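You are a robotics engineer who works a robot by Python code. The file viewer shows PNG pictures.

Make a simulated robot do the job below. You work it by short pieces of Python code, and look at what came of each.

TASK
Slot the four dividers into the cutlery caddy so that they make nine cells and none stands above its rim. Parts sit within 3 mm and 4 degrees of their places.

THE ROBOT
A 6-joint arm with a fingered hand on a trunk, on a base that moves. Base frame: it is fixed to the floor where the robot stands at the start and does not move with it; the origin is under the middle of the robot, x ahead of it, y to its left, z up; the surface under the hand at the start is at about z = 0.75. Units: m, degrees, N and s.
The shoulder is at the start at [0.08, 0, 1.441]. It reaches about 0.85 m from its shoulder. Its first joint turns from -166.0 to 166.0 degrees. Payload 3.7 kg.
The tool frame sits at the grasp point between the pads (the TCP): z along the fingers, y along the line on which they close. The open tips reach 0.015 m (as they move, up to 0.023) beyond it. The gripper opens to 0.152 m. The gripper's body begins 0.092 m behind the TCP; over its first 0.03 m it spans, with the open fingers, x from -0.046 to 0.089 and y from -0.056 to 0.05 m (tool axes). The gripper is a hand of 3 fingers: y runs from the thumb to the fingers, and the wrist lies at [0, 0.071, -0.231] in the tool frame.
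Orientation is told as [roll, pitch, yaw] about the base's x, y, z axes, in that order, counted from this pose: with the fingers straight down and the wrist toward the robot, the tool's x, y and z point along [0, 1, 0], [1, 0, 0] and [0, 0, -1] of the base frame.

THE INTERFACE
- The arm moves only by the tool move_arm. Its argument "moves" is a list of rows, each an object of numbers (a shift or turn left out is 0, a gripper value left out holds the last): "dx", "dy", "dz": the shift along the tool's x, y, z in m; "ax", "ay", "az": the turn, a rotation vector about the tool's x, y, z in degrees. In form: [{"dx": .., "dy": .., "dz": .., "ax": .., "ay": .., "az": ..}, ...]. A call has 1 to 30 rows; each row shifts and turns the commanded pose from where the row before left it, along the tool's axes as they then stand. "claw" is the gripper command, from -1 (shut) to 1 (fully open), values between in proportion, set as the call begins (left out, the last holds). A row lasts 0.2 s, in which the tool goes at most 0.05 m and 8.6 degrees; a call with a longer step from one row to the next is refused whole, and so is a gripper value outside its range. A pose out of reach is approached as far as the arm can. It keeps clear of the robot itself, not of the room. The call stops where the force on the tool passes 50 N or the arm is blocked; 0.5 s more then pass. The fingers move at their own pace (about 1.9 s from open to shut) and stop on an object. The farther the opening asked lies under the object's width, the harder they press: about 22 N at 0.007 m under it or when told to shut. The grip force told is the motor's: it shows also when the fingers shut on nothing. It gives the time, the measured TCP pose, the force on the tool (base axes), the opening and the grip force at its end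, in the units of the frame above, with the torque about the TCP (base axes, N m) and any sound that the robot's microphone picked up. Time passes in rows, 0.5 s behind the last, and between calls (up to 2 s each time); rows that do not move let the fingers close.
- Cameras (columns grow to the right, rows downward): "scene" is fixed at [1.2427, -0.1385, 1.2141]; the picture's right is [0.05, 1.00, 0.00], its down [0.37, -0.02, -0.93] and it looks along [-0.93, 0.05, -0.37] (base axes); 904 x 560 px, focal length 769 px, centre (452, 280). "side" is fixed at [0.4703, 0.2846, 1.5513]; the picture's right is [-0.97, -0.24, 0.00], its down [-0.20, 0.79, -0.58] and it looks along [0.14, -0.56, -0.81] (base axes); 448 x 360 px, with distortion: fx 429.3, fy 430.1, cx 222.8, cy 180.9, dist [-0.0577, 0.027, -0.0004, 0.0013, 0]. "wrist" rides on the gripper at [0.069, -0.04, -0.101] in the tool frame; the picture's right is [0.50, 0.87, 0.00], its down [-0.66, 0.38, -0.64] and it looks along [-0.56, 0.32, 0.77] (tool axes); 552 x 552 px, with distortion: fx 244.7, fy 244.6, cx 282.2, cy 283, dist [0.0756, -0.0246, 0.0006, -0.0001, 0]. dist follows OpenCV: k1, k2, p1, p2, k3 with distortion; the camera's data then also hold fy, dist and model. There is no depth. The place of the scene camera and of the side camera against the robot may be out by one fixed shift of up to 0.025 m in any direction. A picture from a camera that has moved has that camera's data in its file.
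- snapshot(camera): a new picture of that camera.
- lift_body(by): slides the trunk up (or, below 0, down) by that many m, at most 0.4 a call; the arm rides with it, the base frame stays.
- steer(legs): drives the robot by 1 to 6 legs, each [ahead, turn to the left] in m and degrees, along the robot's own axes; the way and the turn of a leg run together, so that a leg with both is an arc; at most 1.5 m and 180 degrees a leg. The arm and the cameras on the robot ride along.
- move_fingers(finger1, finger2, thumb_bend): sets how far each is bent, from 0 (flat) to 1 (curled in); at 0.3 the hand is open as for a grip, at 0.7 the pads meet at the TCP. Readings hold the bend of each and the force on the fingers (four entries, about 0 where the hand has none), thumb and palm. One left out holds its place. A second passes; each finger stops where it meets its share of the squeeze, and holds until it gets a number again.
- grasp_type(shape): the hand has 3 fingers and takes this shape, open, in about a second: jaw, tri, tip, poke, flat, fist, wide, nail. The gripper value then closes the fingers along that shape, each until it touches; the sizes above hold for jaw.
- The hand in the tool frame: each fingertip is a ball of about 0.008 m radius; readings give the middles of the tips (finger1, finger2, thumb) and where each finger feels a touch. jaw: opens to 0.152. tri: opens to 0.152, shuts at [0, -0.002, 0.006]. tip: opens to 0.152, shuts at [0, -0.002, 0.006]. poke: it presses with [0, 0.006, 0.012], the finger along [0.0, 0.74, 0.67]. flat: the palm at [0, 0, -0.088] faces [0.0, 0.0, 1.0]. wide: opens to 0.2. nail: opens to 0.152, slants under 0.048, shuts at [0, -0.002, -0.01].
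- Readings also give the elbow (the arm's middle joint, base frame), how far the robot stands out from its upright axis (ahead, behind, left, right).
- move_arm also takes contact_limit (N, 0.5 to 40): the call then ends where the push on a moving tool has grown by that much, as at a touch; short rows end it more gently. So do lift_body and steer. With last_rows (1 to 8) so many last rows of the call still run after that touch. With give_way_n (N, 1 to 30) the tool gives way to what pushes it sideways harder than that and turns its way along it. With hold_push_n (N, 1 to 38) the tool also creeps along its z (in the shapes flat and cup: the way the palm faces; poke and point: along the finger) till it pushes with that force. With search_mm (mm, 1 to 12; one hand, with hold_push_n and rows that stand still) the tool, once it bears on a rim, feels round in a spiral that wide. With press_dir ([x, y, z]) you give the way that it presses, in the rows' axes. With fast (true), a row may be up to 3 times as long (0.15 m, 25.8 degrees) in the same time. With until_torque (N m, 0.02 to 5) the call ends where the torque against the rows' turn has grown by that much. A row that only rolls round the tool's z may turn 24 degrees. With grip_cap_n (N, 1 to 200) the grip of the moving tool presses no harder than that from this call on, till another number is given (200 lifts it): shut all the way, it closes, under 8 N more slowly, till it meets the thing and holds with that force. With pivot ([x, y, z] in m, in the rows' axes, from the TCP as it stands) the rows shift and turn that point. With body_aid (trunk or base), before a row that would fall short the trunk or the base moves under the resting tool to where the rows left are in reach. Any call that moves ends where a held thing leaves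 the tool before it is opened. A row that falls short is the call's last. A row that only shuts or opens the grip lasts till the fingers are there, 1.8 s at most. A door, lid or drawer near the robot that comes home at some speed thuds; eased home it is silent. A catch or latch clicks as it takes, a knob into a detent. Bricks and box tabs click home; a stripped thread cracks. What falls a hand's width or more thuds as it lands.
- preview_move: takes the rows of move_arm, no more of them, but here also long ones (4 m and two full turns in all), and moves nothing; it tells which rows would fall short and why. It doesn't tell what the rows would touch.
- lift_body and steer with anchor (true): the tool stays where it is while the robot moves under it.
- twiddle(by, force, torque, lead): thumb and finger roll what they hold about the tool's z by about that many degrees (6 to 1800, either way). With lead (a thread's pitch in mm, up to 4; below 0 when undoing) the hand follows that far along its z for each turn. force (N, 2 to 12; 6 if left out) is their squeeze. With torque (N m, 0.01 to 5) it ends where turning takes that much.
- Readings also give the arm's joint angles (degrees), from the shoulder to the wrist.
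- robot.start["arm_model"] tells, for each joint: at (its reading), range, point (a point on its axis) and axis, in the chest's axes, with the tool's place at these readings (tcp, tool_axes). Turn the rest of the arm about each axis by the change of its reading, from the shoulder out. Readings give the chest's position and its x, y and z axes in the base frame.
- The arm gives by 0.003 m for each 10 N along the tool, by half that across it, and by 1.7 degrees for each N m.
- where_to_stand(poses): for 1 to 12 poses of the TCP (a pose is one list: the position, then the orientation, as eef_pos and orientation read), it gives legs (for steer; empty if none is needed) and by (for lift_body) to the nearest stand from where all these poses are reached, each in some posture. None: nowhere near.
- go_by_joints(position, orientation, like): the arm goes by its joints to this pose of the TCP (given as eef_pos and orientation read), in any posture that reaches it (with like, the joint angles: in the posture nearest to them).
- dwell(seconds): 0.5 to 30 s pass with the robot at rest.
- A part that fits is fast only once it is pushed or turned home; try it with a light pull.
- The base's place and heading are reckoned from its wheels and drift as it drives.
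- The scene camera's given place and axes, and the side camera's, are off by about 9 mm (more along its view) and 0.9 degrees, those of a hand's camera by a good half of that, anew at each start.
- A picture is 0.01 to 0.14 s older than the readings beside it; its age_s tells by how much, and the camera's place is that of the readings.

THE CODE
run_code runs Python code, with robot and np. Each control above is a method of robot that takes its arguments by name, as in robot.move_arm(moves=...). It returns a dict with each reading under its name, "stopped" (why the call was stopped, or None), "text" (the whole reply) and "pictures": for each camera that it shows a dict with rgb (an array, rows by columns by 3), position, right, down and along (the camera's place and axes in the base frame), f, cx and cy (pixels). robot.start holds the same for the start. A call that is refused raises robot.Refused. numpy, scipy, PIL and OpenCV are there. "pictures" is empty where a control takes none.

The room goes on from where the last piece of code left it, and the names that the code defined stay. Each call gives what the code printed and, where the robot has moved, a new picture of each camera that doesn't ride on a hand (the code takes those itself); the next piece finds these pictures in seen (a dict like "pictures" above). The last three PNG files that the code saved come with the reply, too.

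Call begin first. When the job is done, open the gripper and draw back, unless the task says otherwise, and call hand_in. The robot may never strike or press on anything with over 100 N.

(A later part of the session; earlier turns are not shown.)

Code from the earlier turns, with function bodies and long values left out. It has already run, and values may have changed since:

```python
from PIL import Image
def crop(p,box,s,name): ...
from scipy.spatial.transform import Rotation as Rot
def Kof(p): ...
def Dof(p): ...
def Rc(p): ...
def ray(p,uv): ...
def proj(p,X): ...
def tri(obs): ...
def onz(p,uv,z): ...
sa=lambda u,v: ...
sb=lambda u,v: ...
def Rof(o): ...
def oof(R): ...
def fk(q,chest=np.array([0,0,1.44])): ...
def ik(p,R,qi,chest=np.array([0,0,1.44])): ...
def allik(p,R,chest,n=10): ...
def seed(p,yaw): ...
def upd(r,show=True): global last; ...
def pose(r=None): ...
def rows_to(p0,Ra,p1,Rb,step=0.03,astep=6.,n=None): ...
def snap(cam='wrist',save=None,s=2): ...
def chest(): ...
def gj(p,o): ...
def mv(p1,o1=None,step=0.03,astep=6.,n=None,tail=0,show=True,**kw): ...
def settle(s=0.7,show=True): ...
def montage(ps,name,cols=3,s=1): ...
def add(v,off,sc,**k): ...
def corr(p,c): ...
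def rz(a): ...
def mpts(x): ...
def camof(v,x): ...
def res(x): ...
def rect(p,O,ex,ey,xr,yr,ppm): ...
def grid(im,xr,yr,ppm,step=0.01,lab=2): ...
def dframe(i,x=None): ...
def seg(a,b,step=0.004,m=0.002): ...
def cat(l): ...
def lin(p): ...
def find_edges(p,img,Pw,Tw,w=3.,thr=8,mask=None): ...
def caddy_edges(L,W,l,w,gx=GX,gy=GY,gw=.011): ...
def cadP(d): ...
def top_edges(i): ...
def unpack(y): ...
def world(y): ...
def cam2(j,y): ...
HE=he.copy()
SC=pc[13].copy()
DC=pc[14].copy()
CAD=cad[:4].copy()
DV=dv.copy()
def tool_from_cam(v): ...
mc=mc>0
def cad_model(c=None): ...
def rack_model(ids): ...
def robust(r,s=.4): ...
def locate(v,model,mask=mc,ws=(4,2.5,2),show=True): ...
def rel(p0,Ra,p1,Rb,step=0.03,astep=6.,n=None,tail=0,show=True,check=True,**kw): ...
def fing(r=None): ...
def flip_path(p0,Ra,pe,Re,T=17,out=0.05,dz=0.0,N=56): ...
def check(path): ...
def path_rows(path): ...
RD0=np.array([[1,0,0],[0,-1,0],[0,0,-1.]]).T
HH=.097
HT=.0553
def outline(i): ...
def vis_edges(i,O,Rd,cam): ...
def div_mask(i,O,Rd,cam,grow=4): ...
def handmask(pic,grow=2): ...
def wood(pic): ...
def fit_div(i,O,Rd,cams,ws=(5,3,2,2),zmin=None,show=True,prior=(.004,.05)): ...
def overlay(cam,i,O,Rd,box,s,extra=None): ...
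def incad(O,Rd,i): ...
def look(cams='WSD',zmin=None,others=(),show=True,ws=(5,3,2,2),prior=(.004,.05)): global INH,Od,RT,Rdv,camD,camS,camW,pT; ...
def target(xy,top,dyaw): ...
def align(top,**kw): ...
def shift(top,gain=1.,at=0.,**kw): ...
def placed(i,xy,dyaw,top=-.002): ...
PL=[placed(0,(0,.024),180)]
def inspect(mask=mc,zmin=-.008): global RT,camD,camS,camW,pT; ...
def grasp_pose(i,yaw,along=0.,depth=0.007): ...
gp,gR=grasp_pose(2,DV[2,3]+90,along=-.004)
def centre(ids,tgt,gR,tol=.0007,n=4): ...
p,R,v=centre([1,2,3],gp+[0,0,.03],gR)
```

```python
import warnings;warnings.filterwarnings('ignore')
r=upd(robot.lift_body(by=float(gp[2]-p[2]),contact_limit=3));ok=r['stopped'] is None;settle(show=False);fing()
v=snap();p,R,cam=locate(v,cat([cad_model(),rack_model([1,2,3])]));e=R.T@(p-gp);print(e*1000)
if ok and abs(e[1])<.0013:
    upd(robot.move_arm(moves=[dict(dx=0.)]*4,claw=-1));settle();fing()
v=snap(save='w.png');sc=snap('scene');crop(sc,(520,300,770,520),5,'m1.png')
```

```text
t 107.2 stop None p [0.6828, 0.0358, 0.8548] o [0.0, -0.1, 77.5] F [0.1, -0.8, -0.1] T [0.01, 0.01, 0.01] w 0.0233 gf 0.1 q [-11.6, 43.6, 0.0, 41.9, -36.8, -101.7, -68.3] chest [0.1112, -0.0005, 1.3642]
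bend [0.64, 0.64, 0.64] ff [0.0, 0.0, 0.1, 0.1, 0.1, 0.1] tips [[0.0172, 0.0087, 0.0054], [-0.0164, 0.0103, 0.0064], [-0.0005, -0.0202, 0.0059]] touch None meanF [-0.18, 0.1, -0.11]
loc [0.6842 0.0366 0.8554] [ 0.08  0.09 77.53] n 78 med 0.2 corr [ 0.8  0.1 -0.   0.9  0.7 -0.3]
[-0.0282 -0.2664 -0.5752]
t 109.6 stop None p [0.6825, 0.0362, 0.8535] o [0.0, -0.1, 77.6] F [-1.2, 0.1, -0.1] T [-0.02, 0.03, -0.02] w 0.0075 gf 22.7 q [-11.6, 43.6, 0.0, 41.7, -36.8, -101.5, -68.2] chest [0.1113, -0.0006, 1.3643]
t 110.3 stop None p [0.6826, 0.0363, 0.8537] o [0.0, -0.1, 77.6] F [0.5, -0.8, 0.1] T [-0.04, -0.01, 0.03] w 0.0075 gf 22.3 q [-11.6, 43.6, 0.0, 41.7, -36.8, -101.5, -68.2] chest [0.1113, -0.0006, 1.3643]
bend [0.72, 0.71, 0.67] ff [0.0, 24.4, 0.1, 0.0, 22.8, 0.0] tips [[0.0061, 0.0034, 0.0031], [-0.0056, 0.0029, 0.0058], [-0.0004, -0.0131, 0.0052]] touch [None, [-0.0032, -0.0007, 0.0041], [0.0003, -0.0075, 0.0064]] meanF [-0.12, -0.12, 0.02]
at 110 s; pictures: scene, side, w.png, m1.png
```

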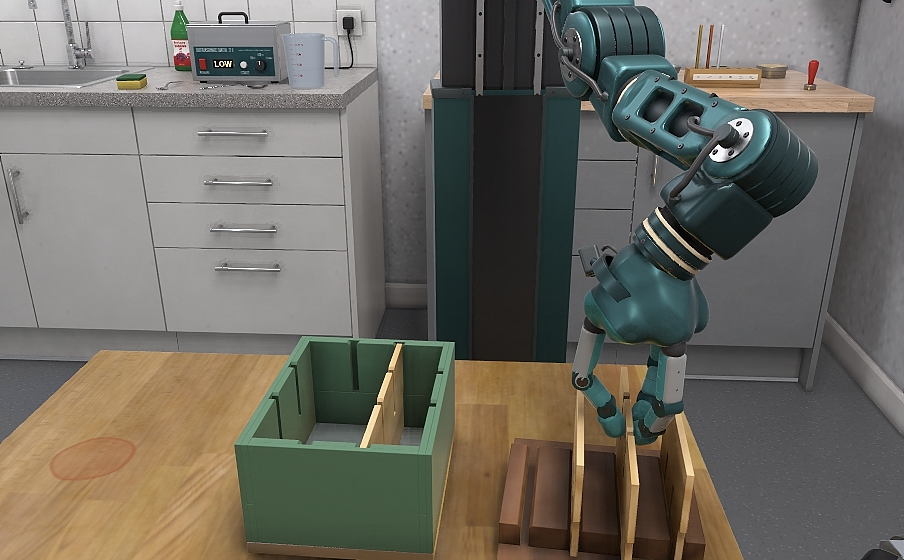

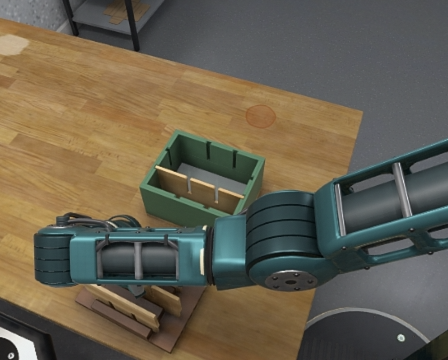

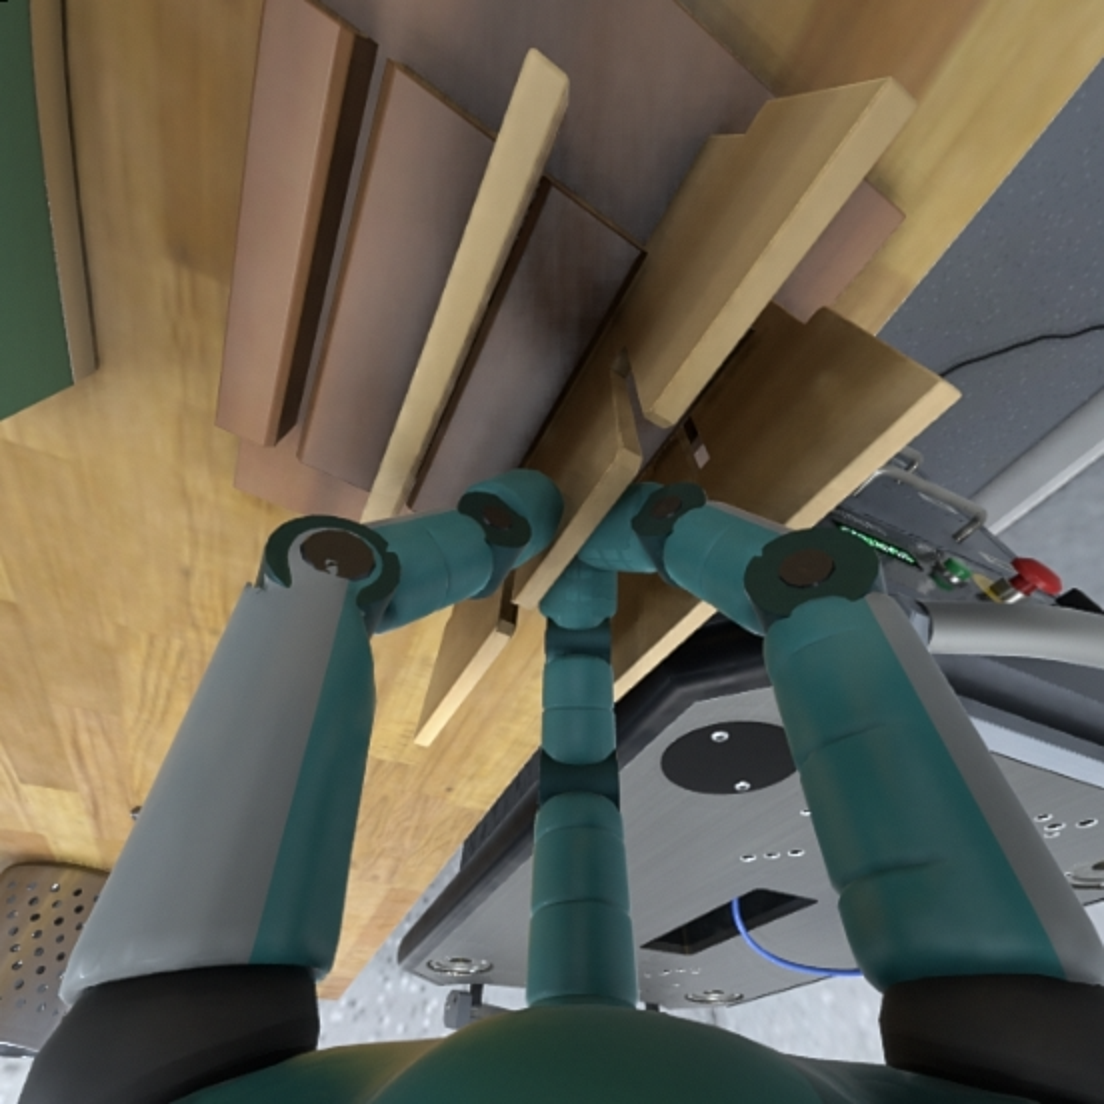

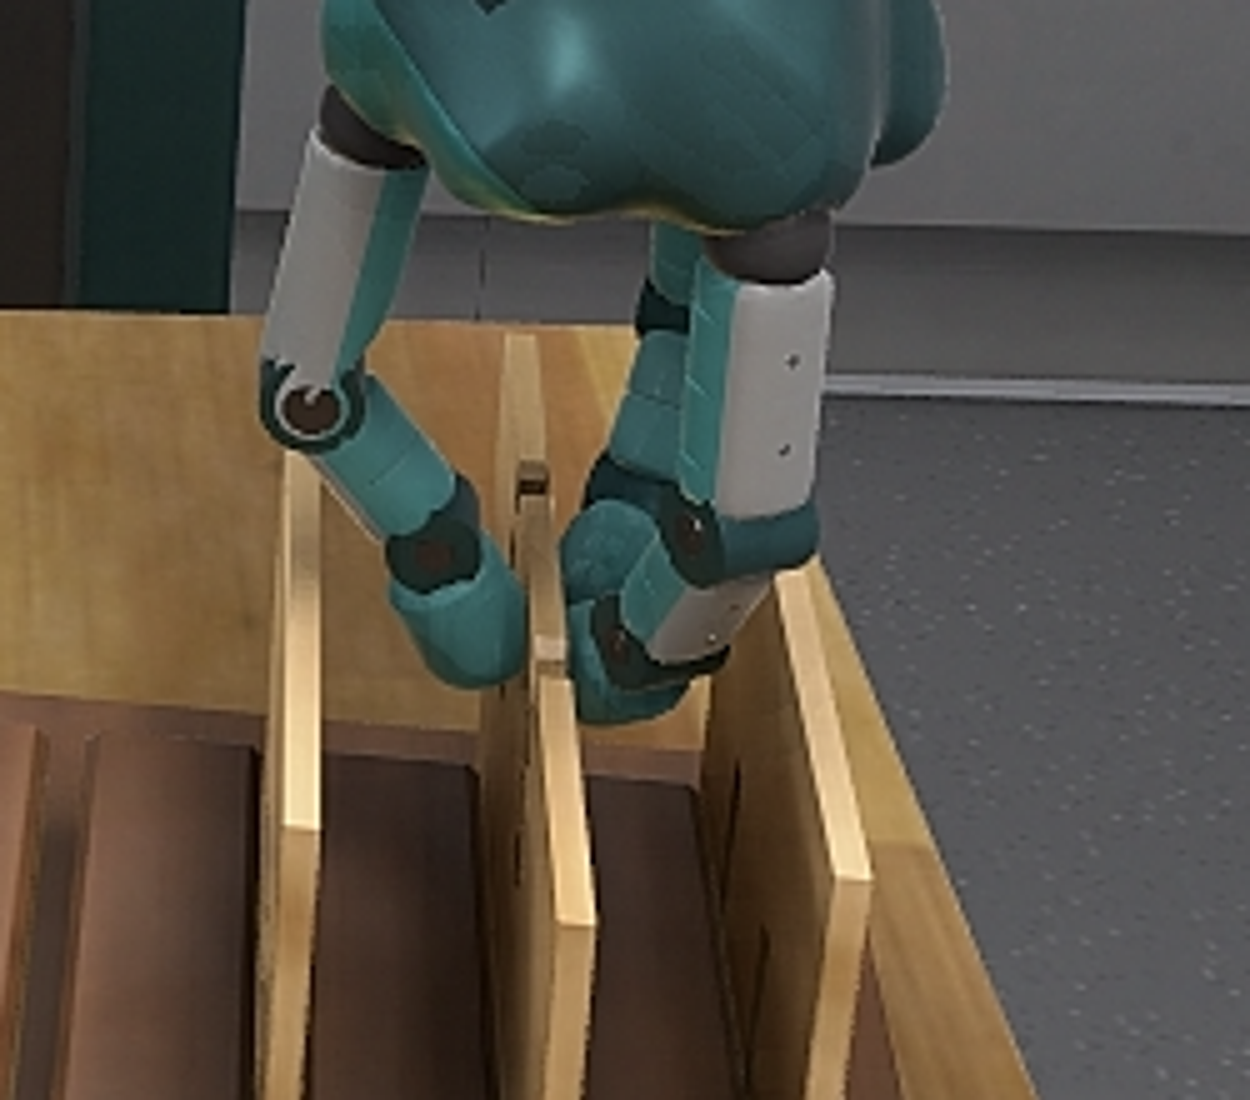

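```python
r=upd(robot.lift_body(by=0.035,contact_limit=6));fing();assert r['stopped'] is None
upd(robot.lift_body(by=0.075));p,R=pose();mv(p+[0,0,.018],step=.01);fing()
assert last['gripper_width']>.005
cur=0;INH=(np.array([-.0037,-.006,-.008]),Rot.from_rotvec([-1,0,0],degrees=True).as_matrix()@RD0);SLOT=((0,-.024),180)
pT,RT=pose();align(HH+.028,step=.018);settle();fing()
look(others=PL)
Image.fromarray(overlay(camW,cur,Od,Rdv,(130,0,480,400),3)).save('w.png')
Image.fromarray(overlay(camS,cur,Od,Rdv,(220,200,480,470),4)).save('m1.png')
```

```text
t 113.2 stop None p [0.6841, 0.0357, 0.8897] o [0.0, -0.1, 77.5] F [0.9, 0.0, 0.3] T [-0.03, -0.02, -0.01] w 0.0075 gf 21.9 q [-11.6, 43.4, 0.0, 43.0, -36.9, -102.4, -68.8] chest [0.1117, 0.0006, 1.3958]
bend [0.72, 0.71, 0.67] ff [0.0, 24.2, 0.0, 0.0, 23.0, 0.0] tips [[0.0061, 0.0034, 0.0031], [-0.0056, 0.0029, 0.0058], [-0.0004, -0.0131, 0.0052]] touch [None, [-0.0029, 0.0003, 0.005], [-0.0002, -0.0079, 0.0064]] meanF None
t 114.7 stop None p [0.6849, 0.0366, 0.9643] o [0.0, -0.1, 77.5] F [-1.4, 0.5, -0.5] T [-0.04, -0.04, 0.01] w 0.0075 gf 21.8 q [-11.6, 43.6, 0.0, 42.4, -36.8, -102.0, -68.5] chest [0.1109, 0.0002, 1.4717]
t 115.4 stop None p [0.6837, 0.0357, 0.9836] o [-0.1, -0.1, 77.5] F [-0.2, -0.6, -1.2] T [0.01, 0.0, -0.01] w 0.0075 gf 22.2 q [-11.6, 42.6, 0.0, 48.4, -37.6, -106.0, -71.7] chest [0.1109, 0.0002, 1.4717]
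bend [0.72, 0.71, 0.67] ff [0.0, 24.3, 0.0, 0.0, 23.1, 0.1] tips [[0.0061, 0.0034, 0.0031], [-0.0056, 0.0029, 0.0058], [-0.0004, -0.0131, 0.0052]] touch [None, [-0.0024, 0.0003, 0.005], [0.0001, -0.0078, 0.0059]] meanF None
t 118.9 stop None p [0.616, -0.2248, 0.9817] o [0.2, 0.7, 81.2] F [-0.6, 0.6, -0.9] T [0.02, -0.03, 0.0] w 0.0075 gf 22.1 q [19.3, 29.7, 0.0, 71.9, -40.0, -92.2, -105.6] chest [0.1103, -0.0011, 1.4729]
t 119.6 stop None p [0.6159, -0.2249, 0.9798] o [0.3, 0.8, 81.3] F [0.1, 0.2, -1.4] T [-0.01, 0.01, 0.02] w 0.0075 gf 21.8 q [19.2, 29.7, 0.0, 71.7, -40.0, -92.1, -105.4] chest [0.1104, -0.0007, 1.4729]
bend [0.72, 0.71, 0.67] ff [0.0, 0.0, 0.0, 0.0, 23.1, 0.0] tips [[0.0061, 0.0034, 0.0031], [-0.0056, 0.0029, 0.0058], [-0.0004, -0.0131, 0.0052]] touch [None, None, [0.0002, -0.0077, 0.0061]] meanF [-0.11, 0.01, -1.09]
loc [ 0.6169 -0.2248  0.9805] [ 0.16  0.76 81.29] n 133 med 0.21 corr [ 0.2  0.8  1.1 -0.8 -0.1 -0.1]
fit [(164, 0.2), (177, 0.12), (135, 0.08)]
in hand [-3.6488 -5.9528 -7.5853] [-1.31  0.06  0.43]
 top [ 95.2 -24.3 122.6] [-94.8 -22.5 123.3]  bot [ 88.9 -23.3  25.6] [-89.1 -21.7  26.3]
at 120 s; pictures: scene, side, w.png, m1.png
```

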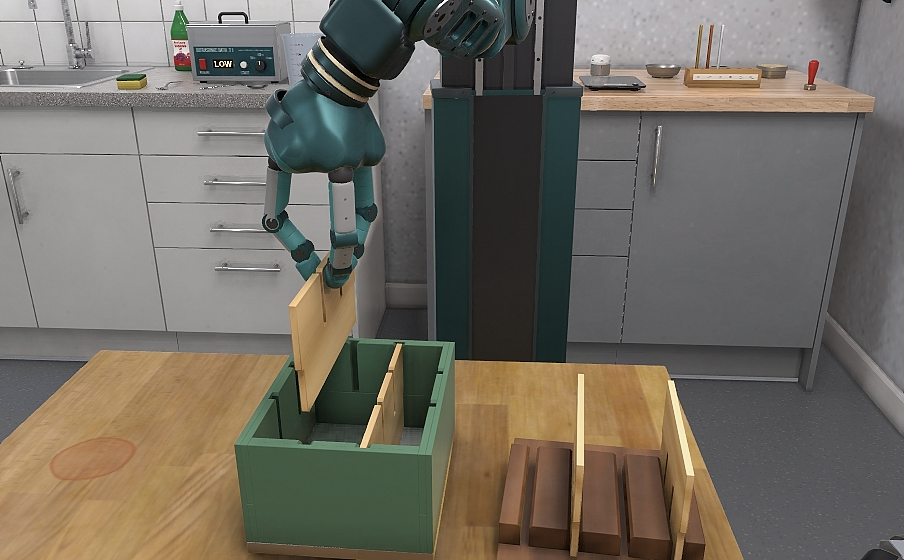

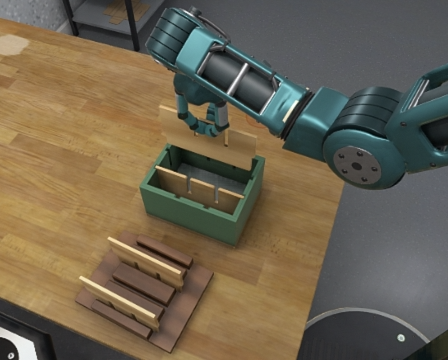

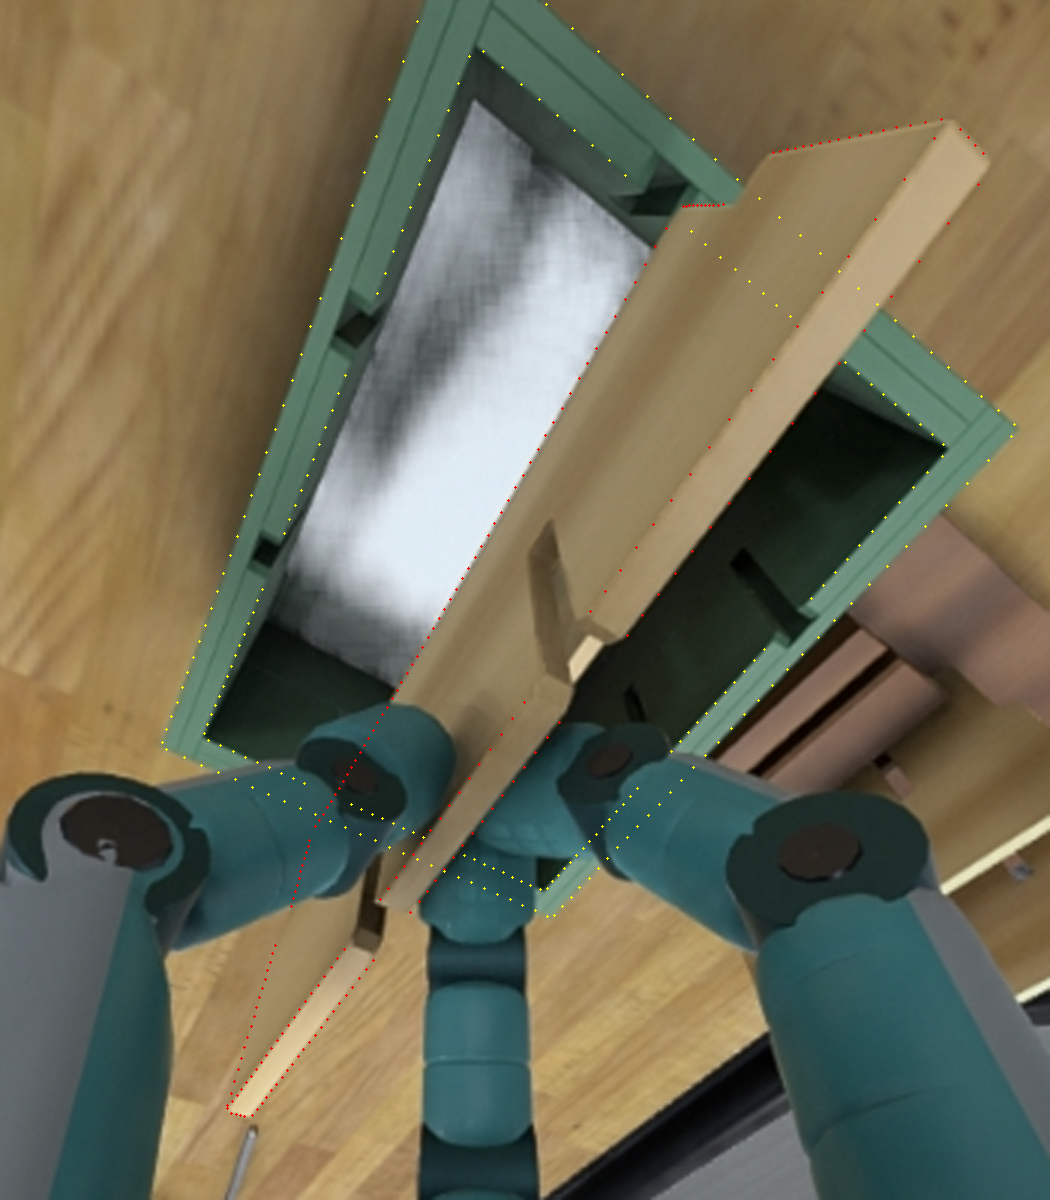

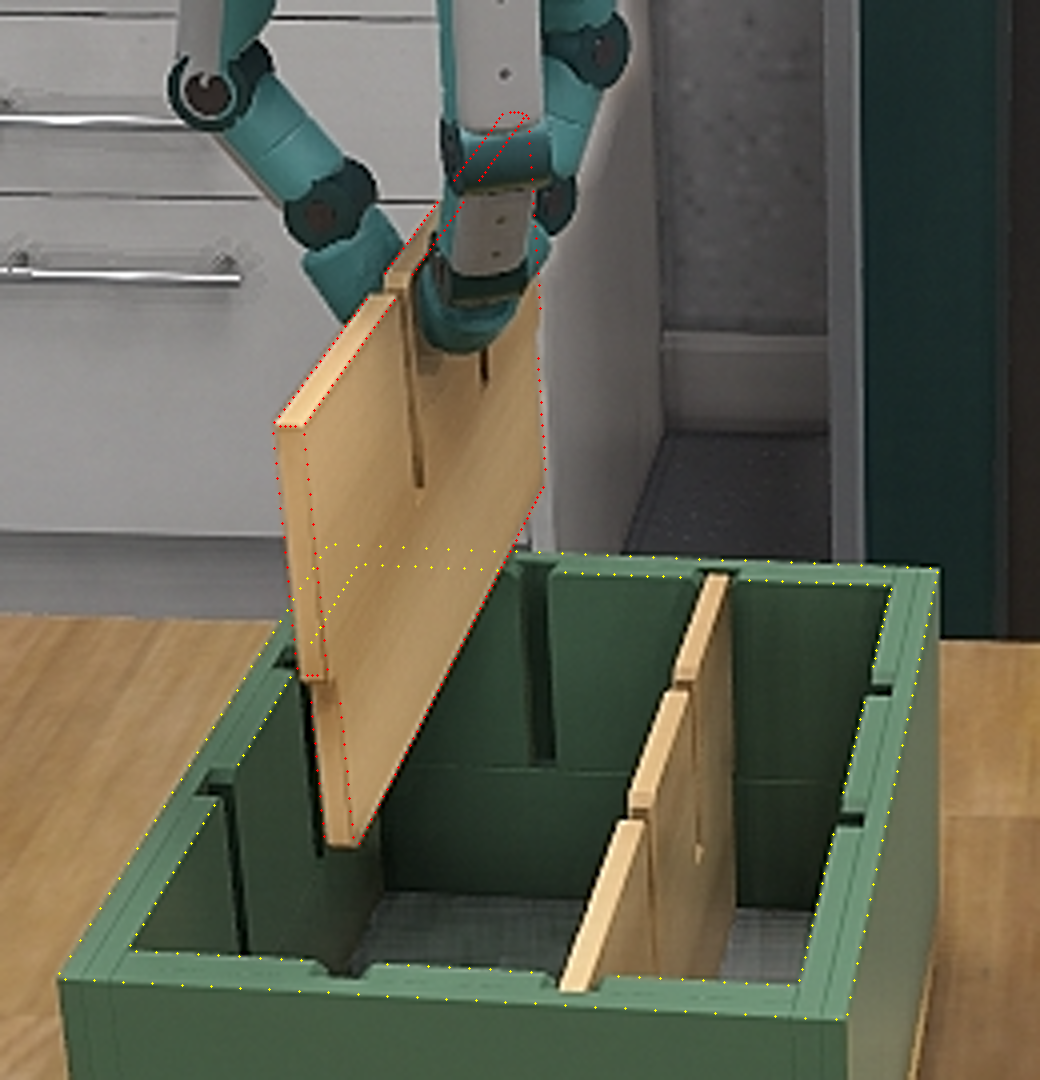

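```python
def align(top,gain=1.,**kw):
    Ot,Rt=target(SLOT[0],top,SLOT[1]);Rn=Rt@INH[1].T;pn=Ot-Rn@INH[0]
    if gain!=1:
        Rn=RT@Rot.from_rotvec(Rot.from_matrix(RT.T@Rn).as_rotvec()*gain).as_matrix();pn[:2]=pT[:2]+gain*(pn-pT)[:2]
    return rel(pT,RT,pn,Rn,**kw)
align(HH+.005,gain=.8,step=.005,tail=1,contact_limit=3);settle(show=False)
look(others=PL,ws=(3,2,2))
```

```text
t 120.9 stop None p [0.6162, -0.2261, 0.9595] o [0.3, 1.3, 81.8] F [0.0, -0.1, -0.9] T [-0.04, -0.01, -0.02] w 0.0075 gf 22.1 q [19.0, 29.5, 0.0, 67.5, -40.5, -88.3, -102.8] chest [0.1105, -0.0007, 1.4729]
loc [ 0.6175 -0.225   0.9599] [ 0.16  1.28 81.83] n 129 med 0.12 corr [-0.1  0.3  0.3 -0.2 -0.6 -0.1]
fit [(168, 0.14), (177, 0.14), (138, 0.09)]
in hand [-3.6001 -5.927  -7.5785] [-1.32  0.04  0.46]
 top [ 95.9 -23.4 102. ] [-94.1 -23.4 102.7]  bot [ 89.5 -23.4   5.1] [-88.5 -23.3   5.7]
at 122 s; pictures: scene, side
```

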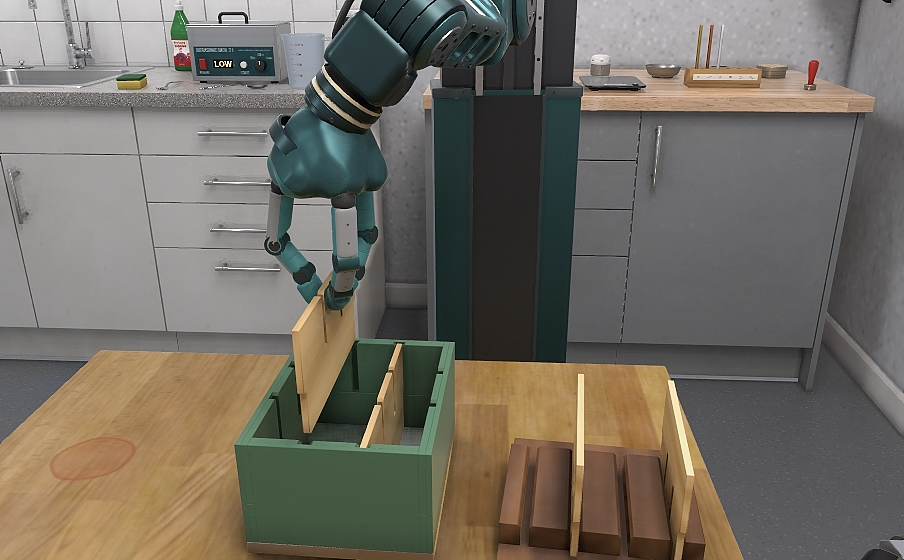

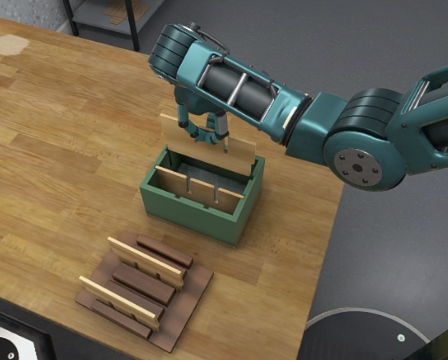

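```python
r=shift(HT+.005,gain=.5,at=HT,step=.003,tail=1,contact_limit=3);assert r['stopped'] is None;settle(show=False)
look(others=PL,ws=(3,2,2),zmin=CAD[2]+.002)
def err(at=HT):
    Ot,Rt=target(SLOT[0],0,SLOT[1]);return (Rt.T@(Od+Rdv@[0,0,-at]-Ot))[:2]*1000
print(err())
if np.abs(err()).max()<1.2:
    r=shift(HT-.014,gain=.5,at=HT,step=.002,tail=1,contact_limit=4);settle(show=False);fing()
    look(others=PL,ws=(3,2,2),zmin=CAD[2]+.002)
crop(camS,(240,280,460,480),5,'m1.png')
```

```text
t 125.3 stop None p [0.6171, -0.2277, 0.918] o [0.2, 1.3, 81.8] F [0.6, -1.0, -0.8] T [0.01, 0.02, 0.0] w 0.0075 gf 22.2 q [19.1, 30.4, 0.0, 56.7, -41.1, -80.8, -96.4] chest [0.1105, -0.0007, 1.4729]
loc [ 0.6175 -0.2259  0.9182] [ 0.1   1.32 81.82] n 128 med 0.09 corr [-0.4  0.   1.1 -0.3 -0.5 -1.1]
fit [(120, 0.29), (88, 0.13), (68, 0.14)]
in hand [-3.4652 -6.0217 -7.3753] [-1.64 -0.06  0.48]
 top [ 95.8 -24.4  60.4] [-94.2 -24.3  60.5]  bot [ 89.8 -23.9 -36.6] [-88.2 -23.8 -36.5]
[-0.8052  0.0663]
t 128.4 stop None p [0.6167, -0.2271, 0.8989] o [0.2, 1.3, 81.8] F [-0.1, -0.6, -0.9] T [0.03, 0.0, 0.02] w 0.0075 gf 22.4 q [19.2, 31.6, 0.0, 50.3, -41.7, -76.8, -92.9] chest [0.1105, -0.0006, 1.4729]
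bend [0.72, 0.71, 0.67] ff [0.1, 0.0, 0.0, 0.0, 23.1, 0.0] tips [[0.0061, 0.0034, 0.0031], [-0.0056, 0.0029, 0.0058], [-0.0004, -0.0131, 0.0052]] touch [None, None, [-0.0004, -0.0094, 0.0055]] meanF [-0.21, 0.33, -0.64]
loc [ 0.6175 -0.2263  0.8987] [ 0.07  1.28 81.81] n 131 med 0.08 corr [-0.2  0.3  0.8 -0.1  0.1 -0.9]
fit [(115, 0.3), (79, 0.1), (62, 0.16)]
in hand [-3.6092 -6.1938 -7.5464] [-2.17  0.14  0.44]
 top [ 96.  -25.   40.9] [-94.  -24.9  41.6]  bot [ 89.7 -23.5 -56.1] [-88.3 -23.4 -55.4]
at 129 s; pictures: scene, side, m1.png
```

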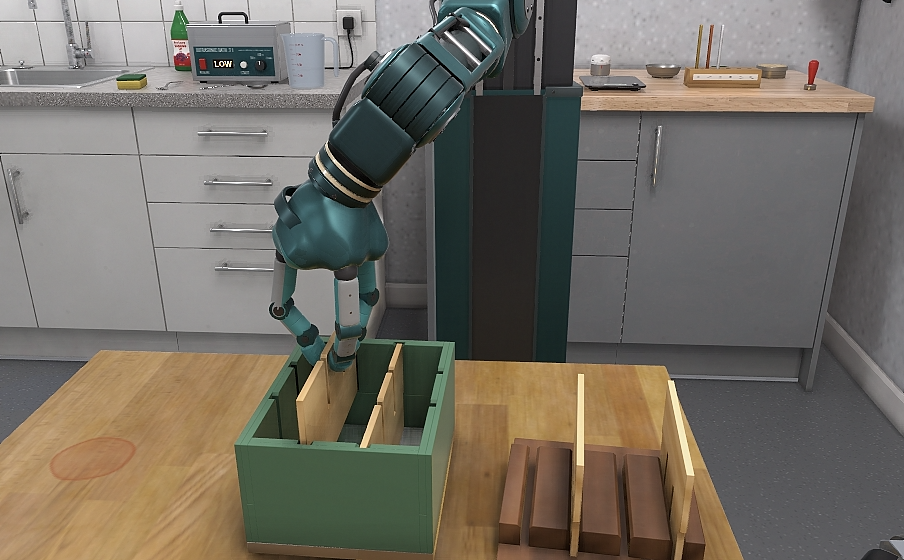

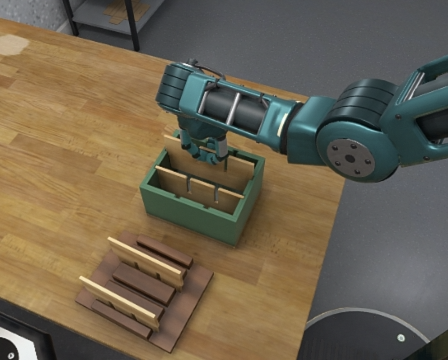

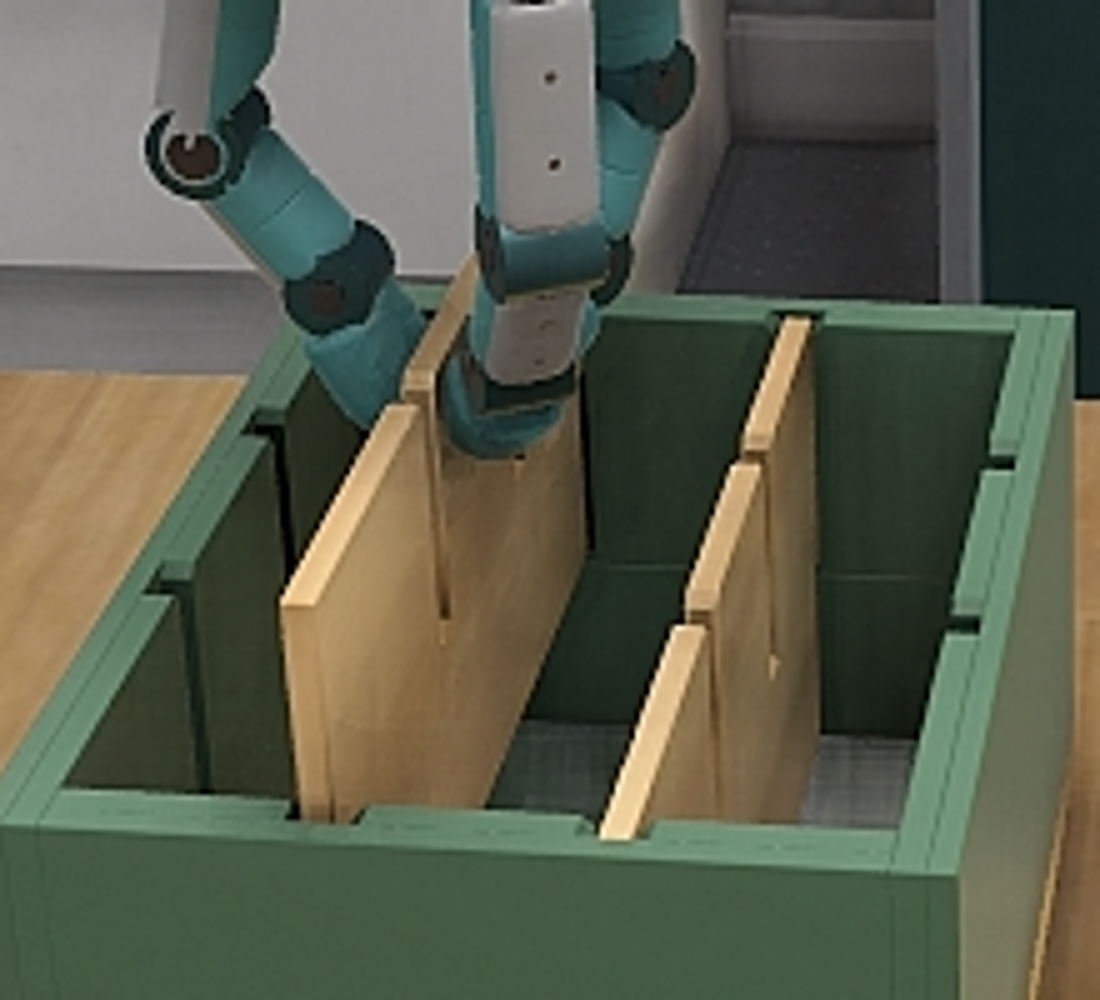

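```python
shift(-.003,gain=.8,at=.01,step=.002,tail=1,contact_limit=4);settle(show=False);fing()
look(others=PL,ws=(3,2,2),zmin=CAD[2]-.008,prior=(.004,.005))
crop(camW,(0,0,552,552),2,'w.png')
```

```text
t 134.1 stop None p [0.617, -0.2264, 0.8554] o [0.2, 1.3, 81.8] F [-0.4, 1.1, 0.6] T [-0.01, 0.0, 0.01] w 0.0075 gf 21.3 q [19.2, 38.7, 0.0, 26.0, -46.0, -64.4, -80.3] chest [0.1112, -0.0001, 1.4727]
bend [0.72, 0.71, 0.67] ff [0.0, 0.0, 0.0, 0.1, 23.3, 0.0] tips [[0.0061, 0.0034, 0.0031], [-0.0056, 0.0029, 0.0058], [-0.0004, -0.0131, 0.0052]] touch [None, None, [-0.0003, -0.0088, 0.0061]] meanF [-0.27, 0.32, 1.02]
loc [ 0.6173 -0.2259  0.856 ] [ 0.04  1.32 81.84] n 101 med 0.12 corr [-0.5  1.4  1.2 -0.2 -2.3  0.3]
fit [(105, 0.2), (61, 0.08), (43, 0.11)]
in hand [-3.5532 -6.2638 -7.7905] [-2.1  -0.04  0.49]
 top [ 95.7 -24.7  -1.3] [-94.3 -24.6  -1.3]  bot [ 89.7 -23.3 -98.3] [-88.3 -23.2 -98.3]
at 135 s; pictures: scene, side, w.png
```

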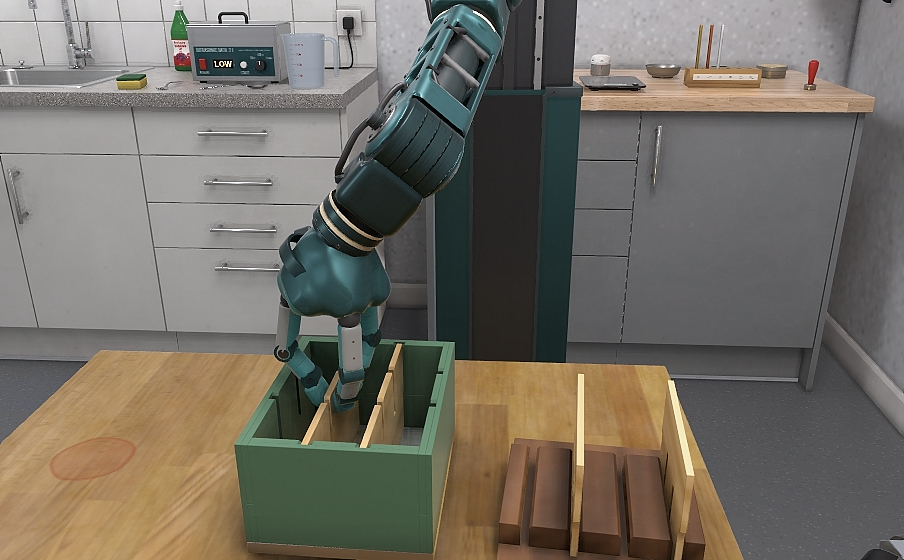

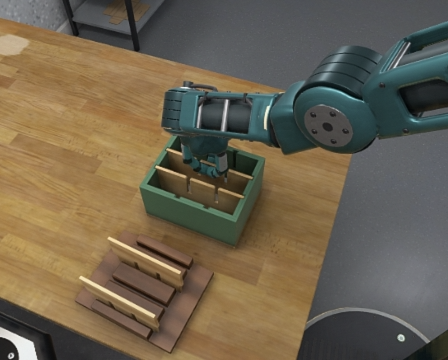

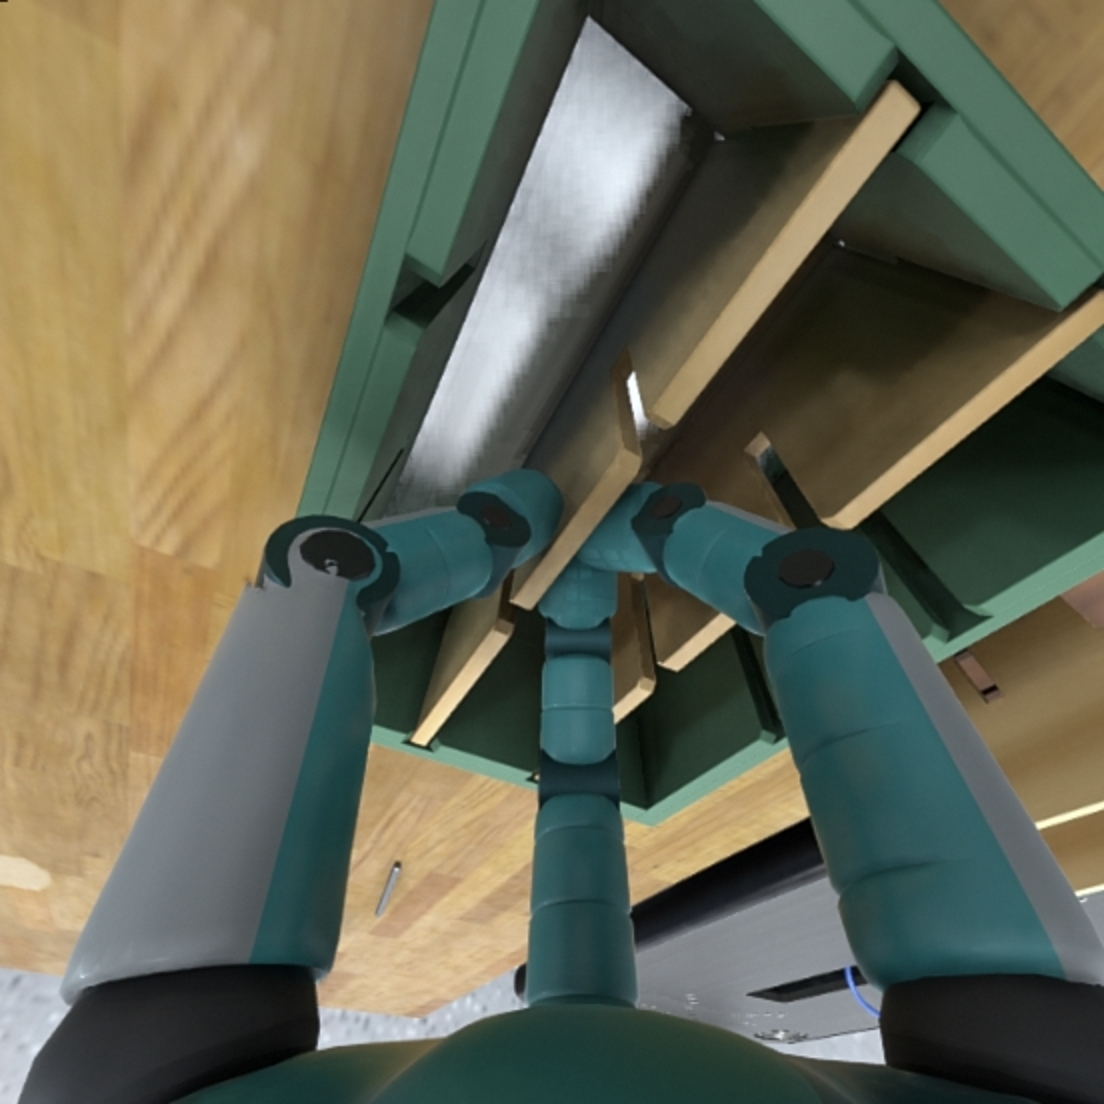

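```python
upd(robot.move_arm(moves=[dict(dx=0.)]*4,claw=-0.69));settle(show=False);fing()
p,R=pose();mv(p+[0,0,.03],step=.005,contact_limit=4);mv([.62,-.205,.96],[0,0,100],step=.02);settle(show=False)
PL=[placed(0,(0,.024),180,-.0013),placed(0,(0,-.024),180,-.0013)]
inspect()
Rk=rz(CAD[3]);xr=(-.11,.11);yr=(-.09,.09)
Image.fromarray(grid(rect(camW,CAD[:3]-[0,0,.0013],Rk[:,0],Rk[:,1],xr,yr,6000),xr,yr,6000,lab=1)).save('m1.png')
```

```text
t 136.6 stop None p [0.6174, -0.2262, 0.8558] o [0.2, 1.3, 81.8] F [0.0, -0.1, 0.4] T [0.03, -0.02, -0.03] w 0.0233 gf 0.1 q [19.1, 39.0, 0.0, 25.2, -46.1, -64.1, -79.8] chest [0.1114, -0.0002, 1.4726]
bend [0.64, 0.64, 0.64] ff [0.1, 0.0, 0.1, 0.0, 0.1, 0.1] tips [[0.0172, 0.0098, 0.0058], [-0.0183, 0.0102, 0.0068], [0.0, -0.0196, 0.007]] touch None meanF [-0.13, -0.07, 0.01]
t 139.1 stop None p [0.6168, -0.2268, 0.8851] o [0.2, 1.3, 81.8] F [0.5, -1.0, 0.0] T [-0.01, 0.0, -0.03] w 0.0233 gf 0.0 q [19.2, 32.8, 0.0, 44.7, -42.5, -73.6, -89.8] chest [0.1113, -0.0002, 1.4726]
t 140.5 stop None p [0.6195, -0.2039, 0.9605] o [-0.3, 0.4, 100.0] F [-0.1, -0.7, -0.1] T [0.03, 0.01, -0.05] w 0.0233 gf 0.0 q [17.8, 24.1, 0.0, 76.7, -35.3, -81.0, -118.2] chest [0.1115, -0.0002, 1.4726]
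loc [ 0.6197 -0.2037  0.9602] [-0.37  0.37 99.9 ] n 137 med 0.14 corr [-0.5  0.3  0.9 -0.2 -0.8  0.8]
fit [(65, 0.07), (119, 0.09), (63, 0.1)]
 top [95.3 24.2 -1. ] [-94.7  24.2  -1.3]  bot [ 89.4  24.2 -98. ] [-88.6  24.2 -98.3]
fit [(101, 0.17), (117, 0.07), (61, 0.09)]
 top [ 95.8 -24.2  -1. ] [-94.2 -24.2  -1.1]  bot [ 89.9 -24.2 -98. ] [-88.1 -24.2 -98.1]
at 141 s; pictures: scene, side, m1.png
```

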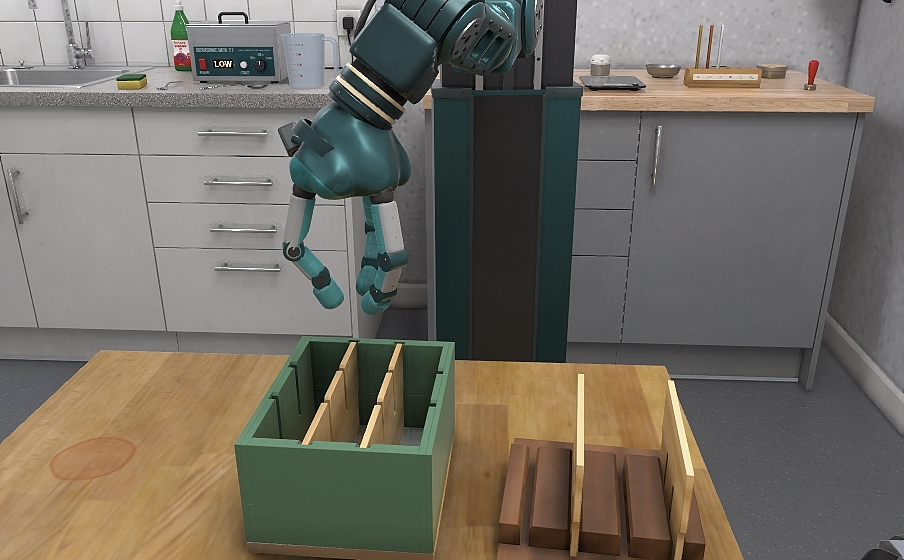

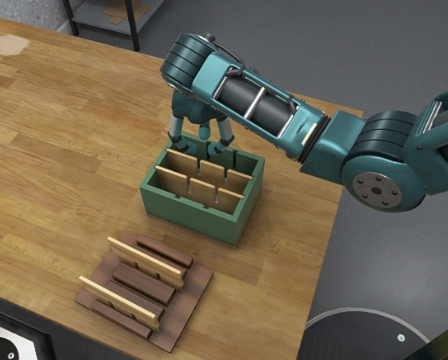

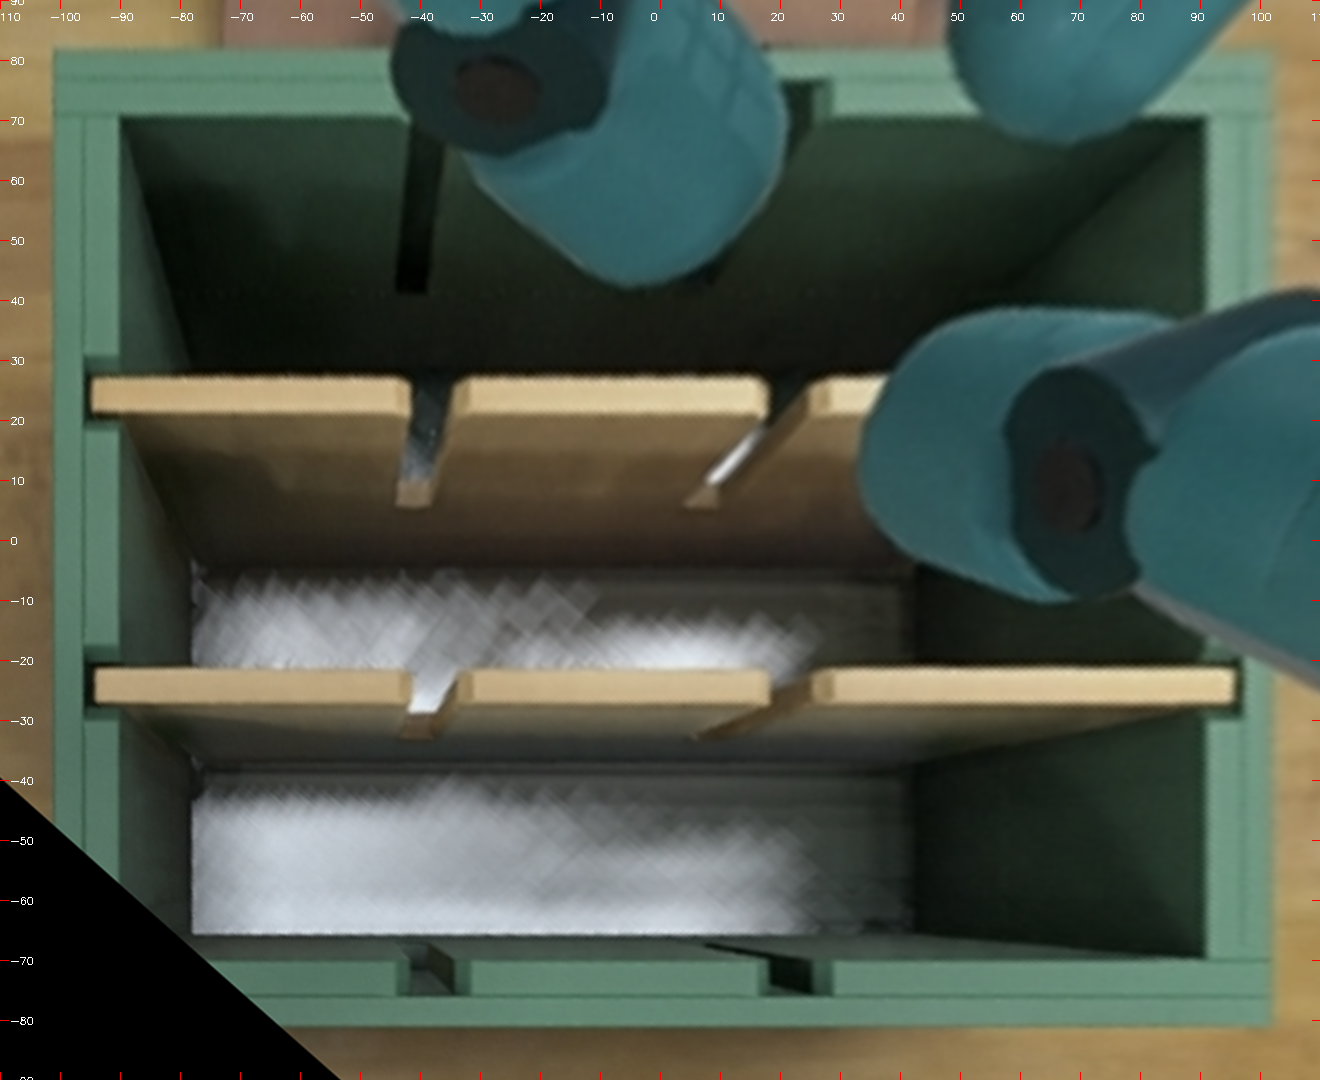

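```python
mv([.62,-.19,1.08],[0,0,100])
gp,gR=grasp_pose(1,DV[1,3]-90,along=0.,depth=.0045);print(gp)
gj([0.66,-0.03,1.04],[0,0,-102.35])
mv(gp+[0,0,.11],oof(gR))
upd(robot.lift_body(by=-0.08,contact_limit=3));settle(show=False)
p,R,v=centre([1,3],gp+[0,0,.03],gR);crop(v,(0,0,552,552),2,'w.png')
```

```text
t 142.6 stop None p [0.6189, -0.1892, 1.079] o [-0.2, -0.1, 99.8] F [1.2, 1.0, 0.2] T [-0.01, -0.01, -0.04] w 0.0233 gf 0.0 q [16.2, 29.1, 0.0, 95.2, -36.0, -101.4, -130.6] chest [0.1115, -0.0001, 1.4726]
[ 0.6768 -0.0161  0.8574]
ik [  12.   32.    0.   81.   42. -107.  105.] 0.0
t 147.8 stop None p [0.6593, -0.0309, 1.0399] o [0.1, 0.2, -102.4] F [0.6, 0.3, 0.0] T [-0.01, -0.01, 0.0] w 0.0233 gf 0.1 q [12.5, 31.7, 0.0, 81.1, 42.5, -107.1, 105.2] chest [0.1114, -0.0002, 1.4726]
t 148.8 stop None p [0.6776, -0.016, 0.9659] o [0.0, -0.4, -102.4] F [-0.2, 0.1, -0.7] T [-0.03, -0.01, -0.02] w 0.0233 gf 0.1 q [10.1, 32.9, 0.0, 63.0, 39.6, -92.9, 95.7] chest [0.1117, -0.0002, 1.4727]
t 154.2 stop None p [0.6769, -0.0162, 0.8869] o [0.2, -0.3, -102.5] F [-0.1, -0.2, -0.1] T [-0.04, 0.0, -0.04] w 0.0233 gf 0.0 q [10.1, 32.9, 0.0, 62.4, 39.7, -92.5, 95.1] chest [0.1099, 0.0001, 1.3967]
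loc [ 0.6777 -0.0162  0.8871] [   0.08   -0.23 -102.46] n 130 med 0.15 corr [-0.7 -0.1 -0.7 -0.7  0.2 -0.4]
err tool [ 0.9 -0.1  0.3] [-0.23  0.08  0.11]
at 155 s; pictures: scene, side, w.png
```

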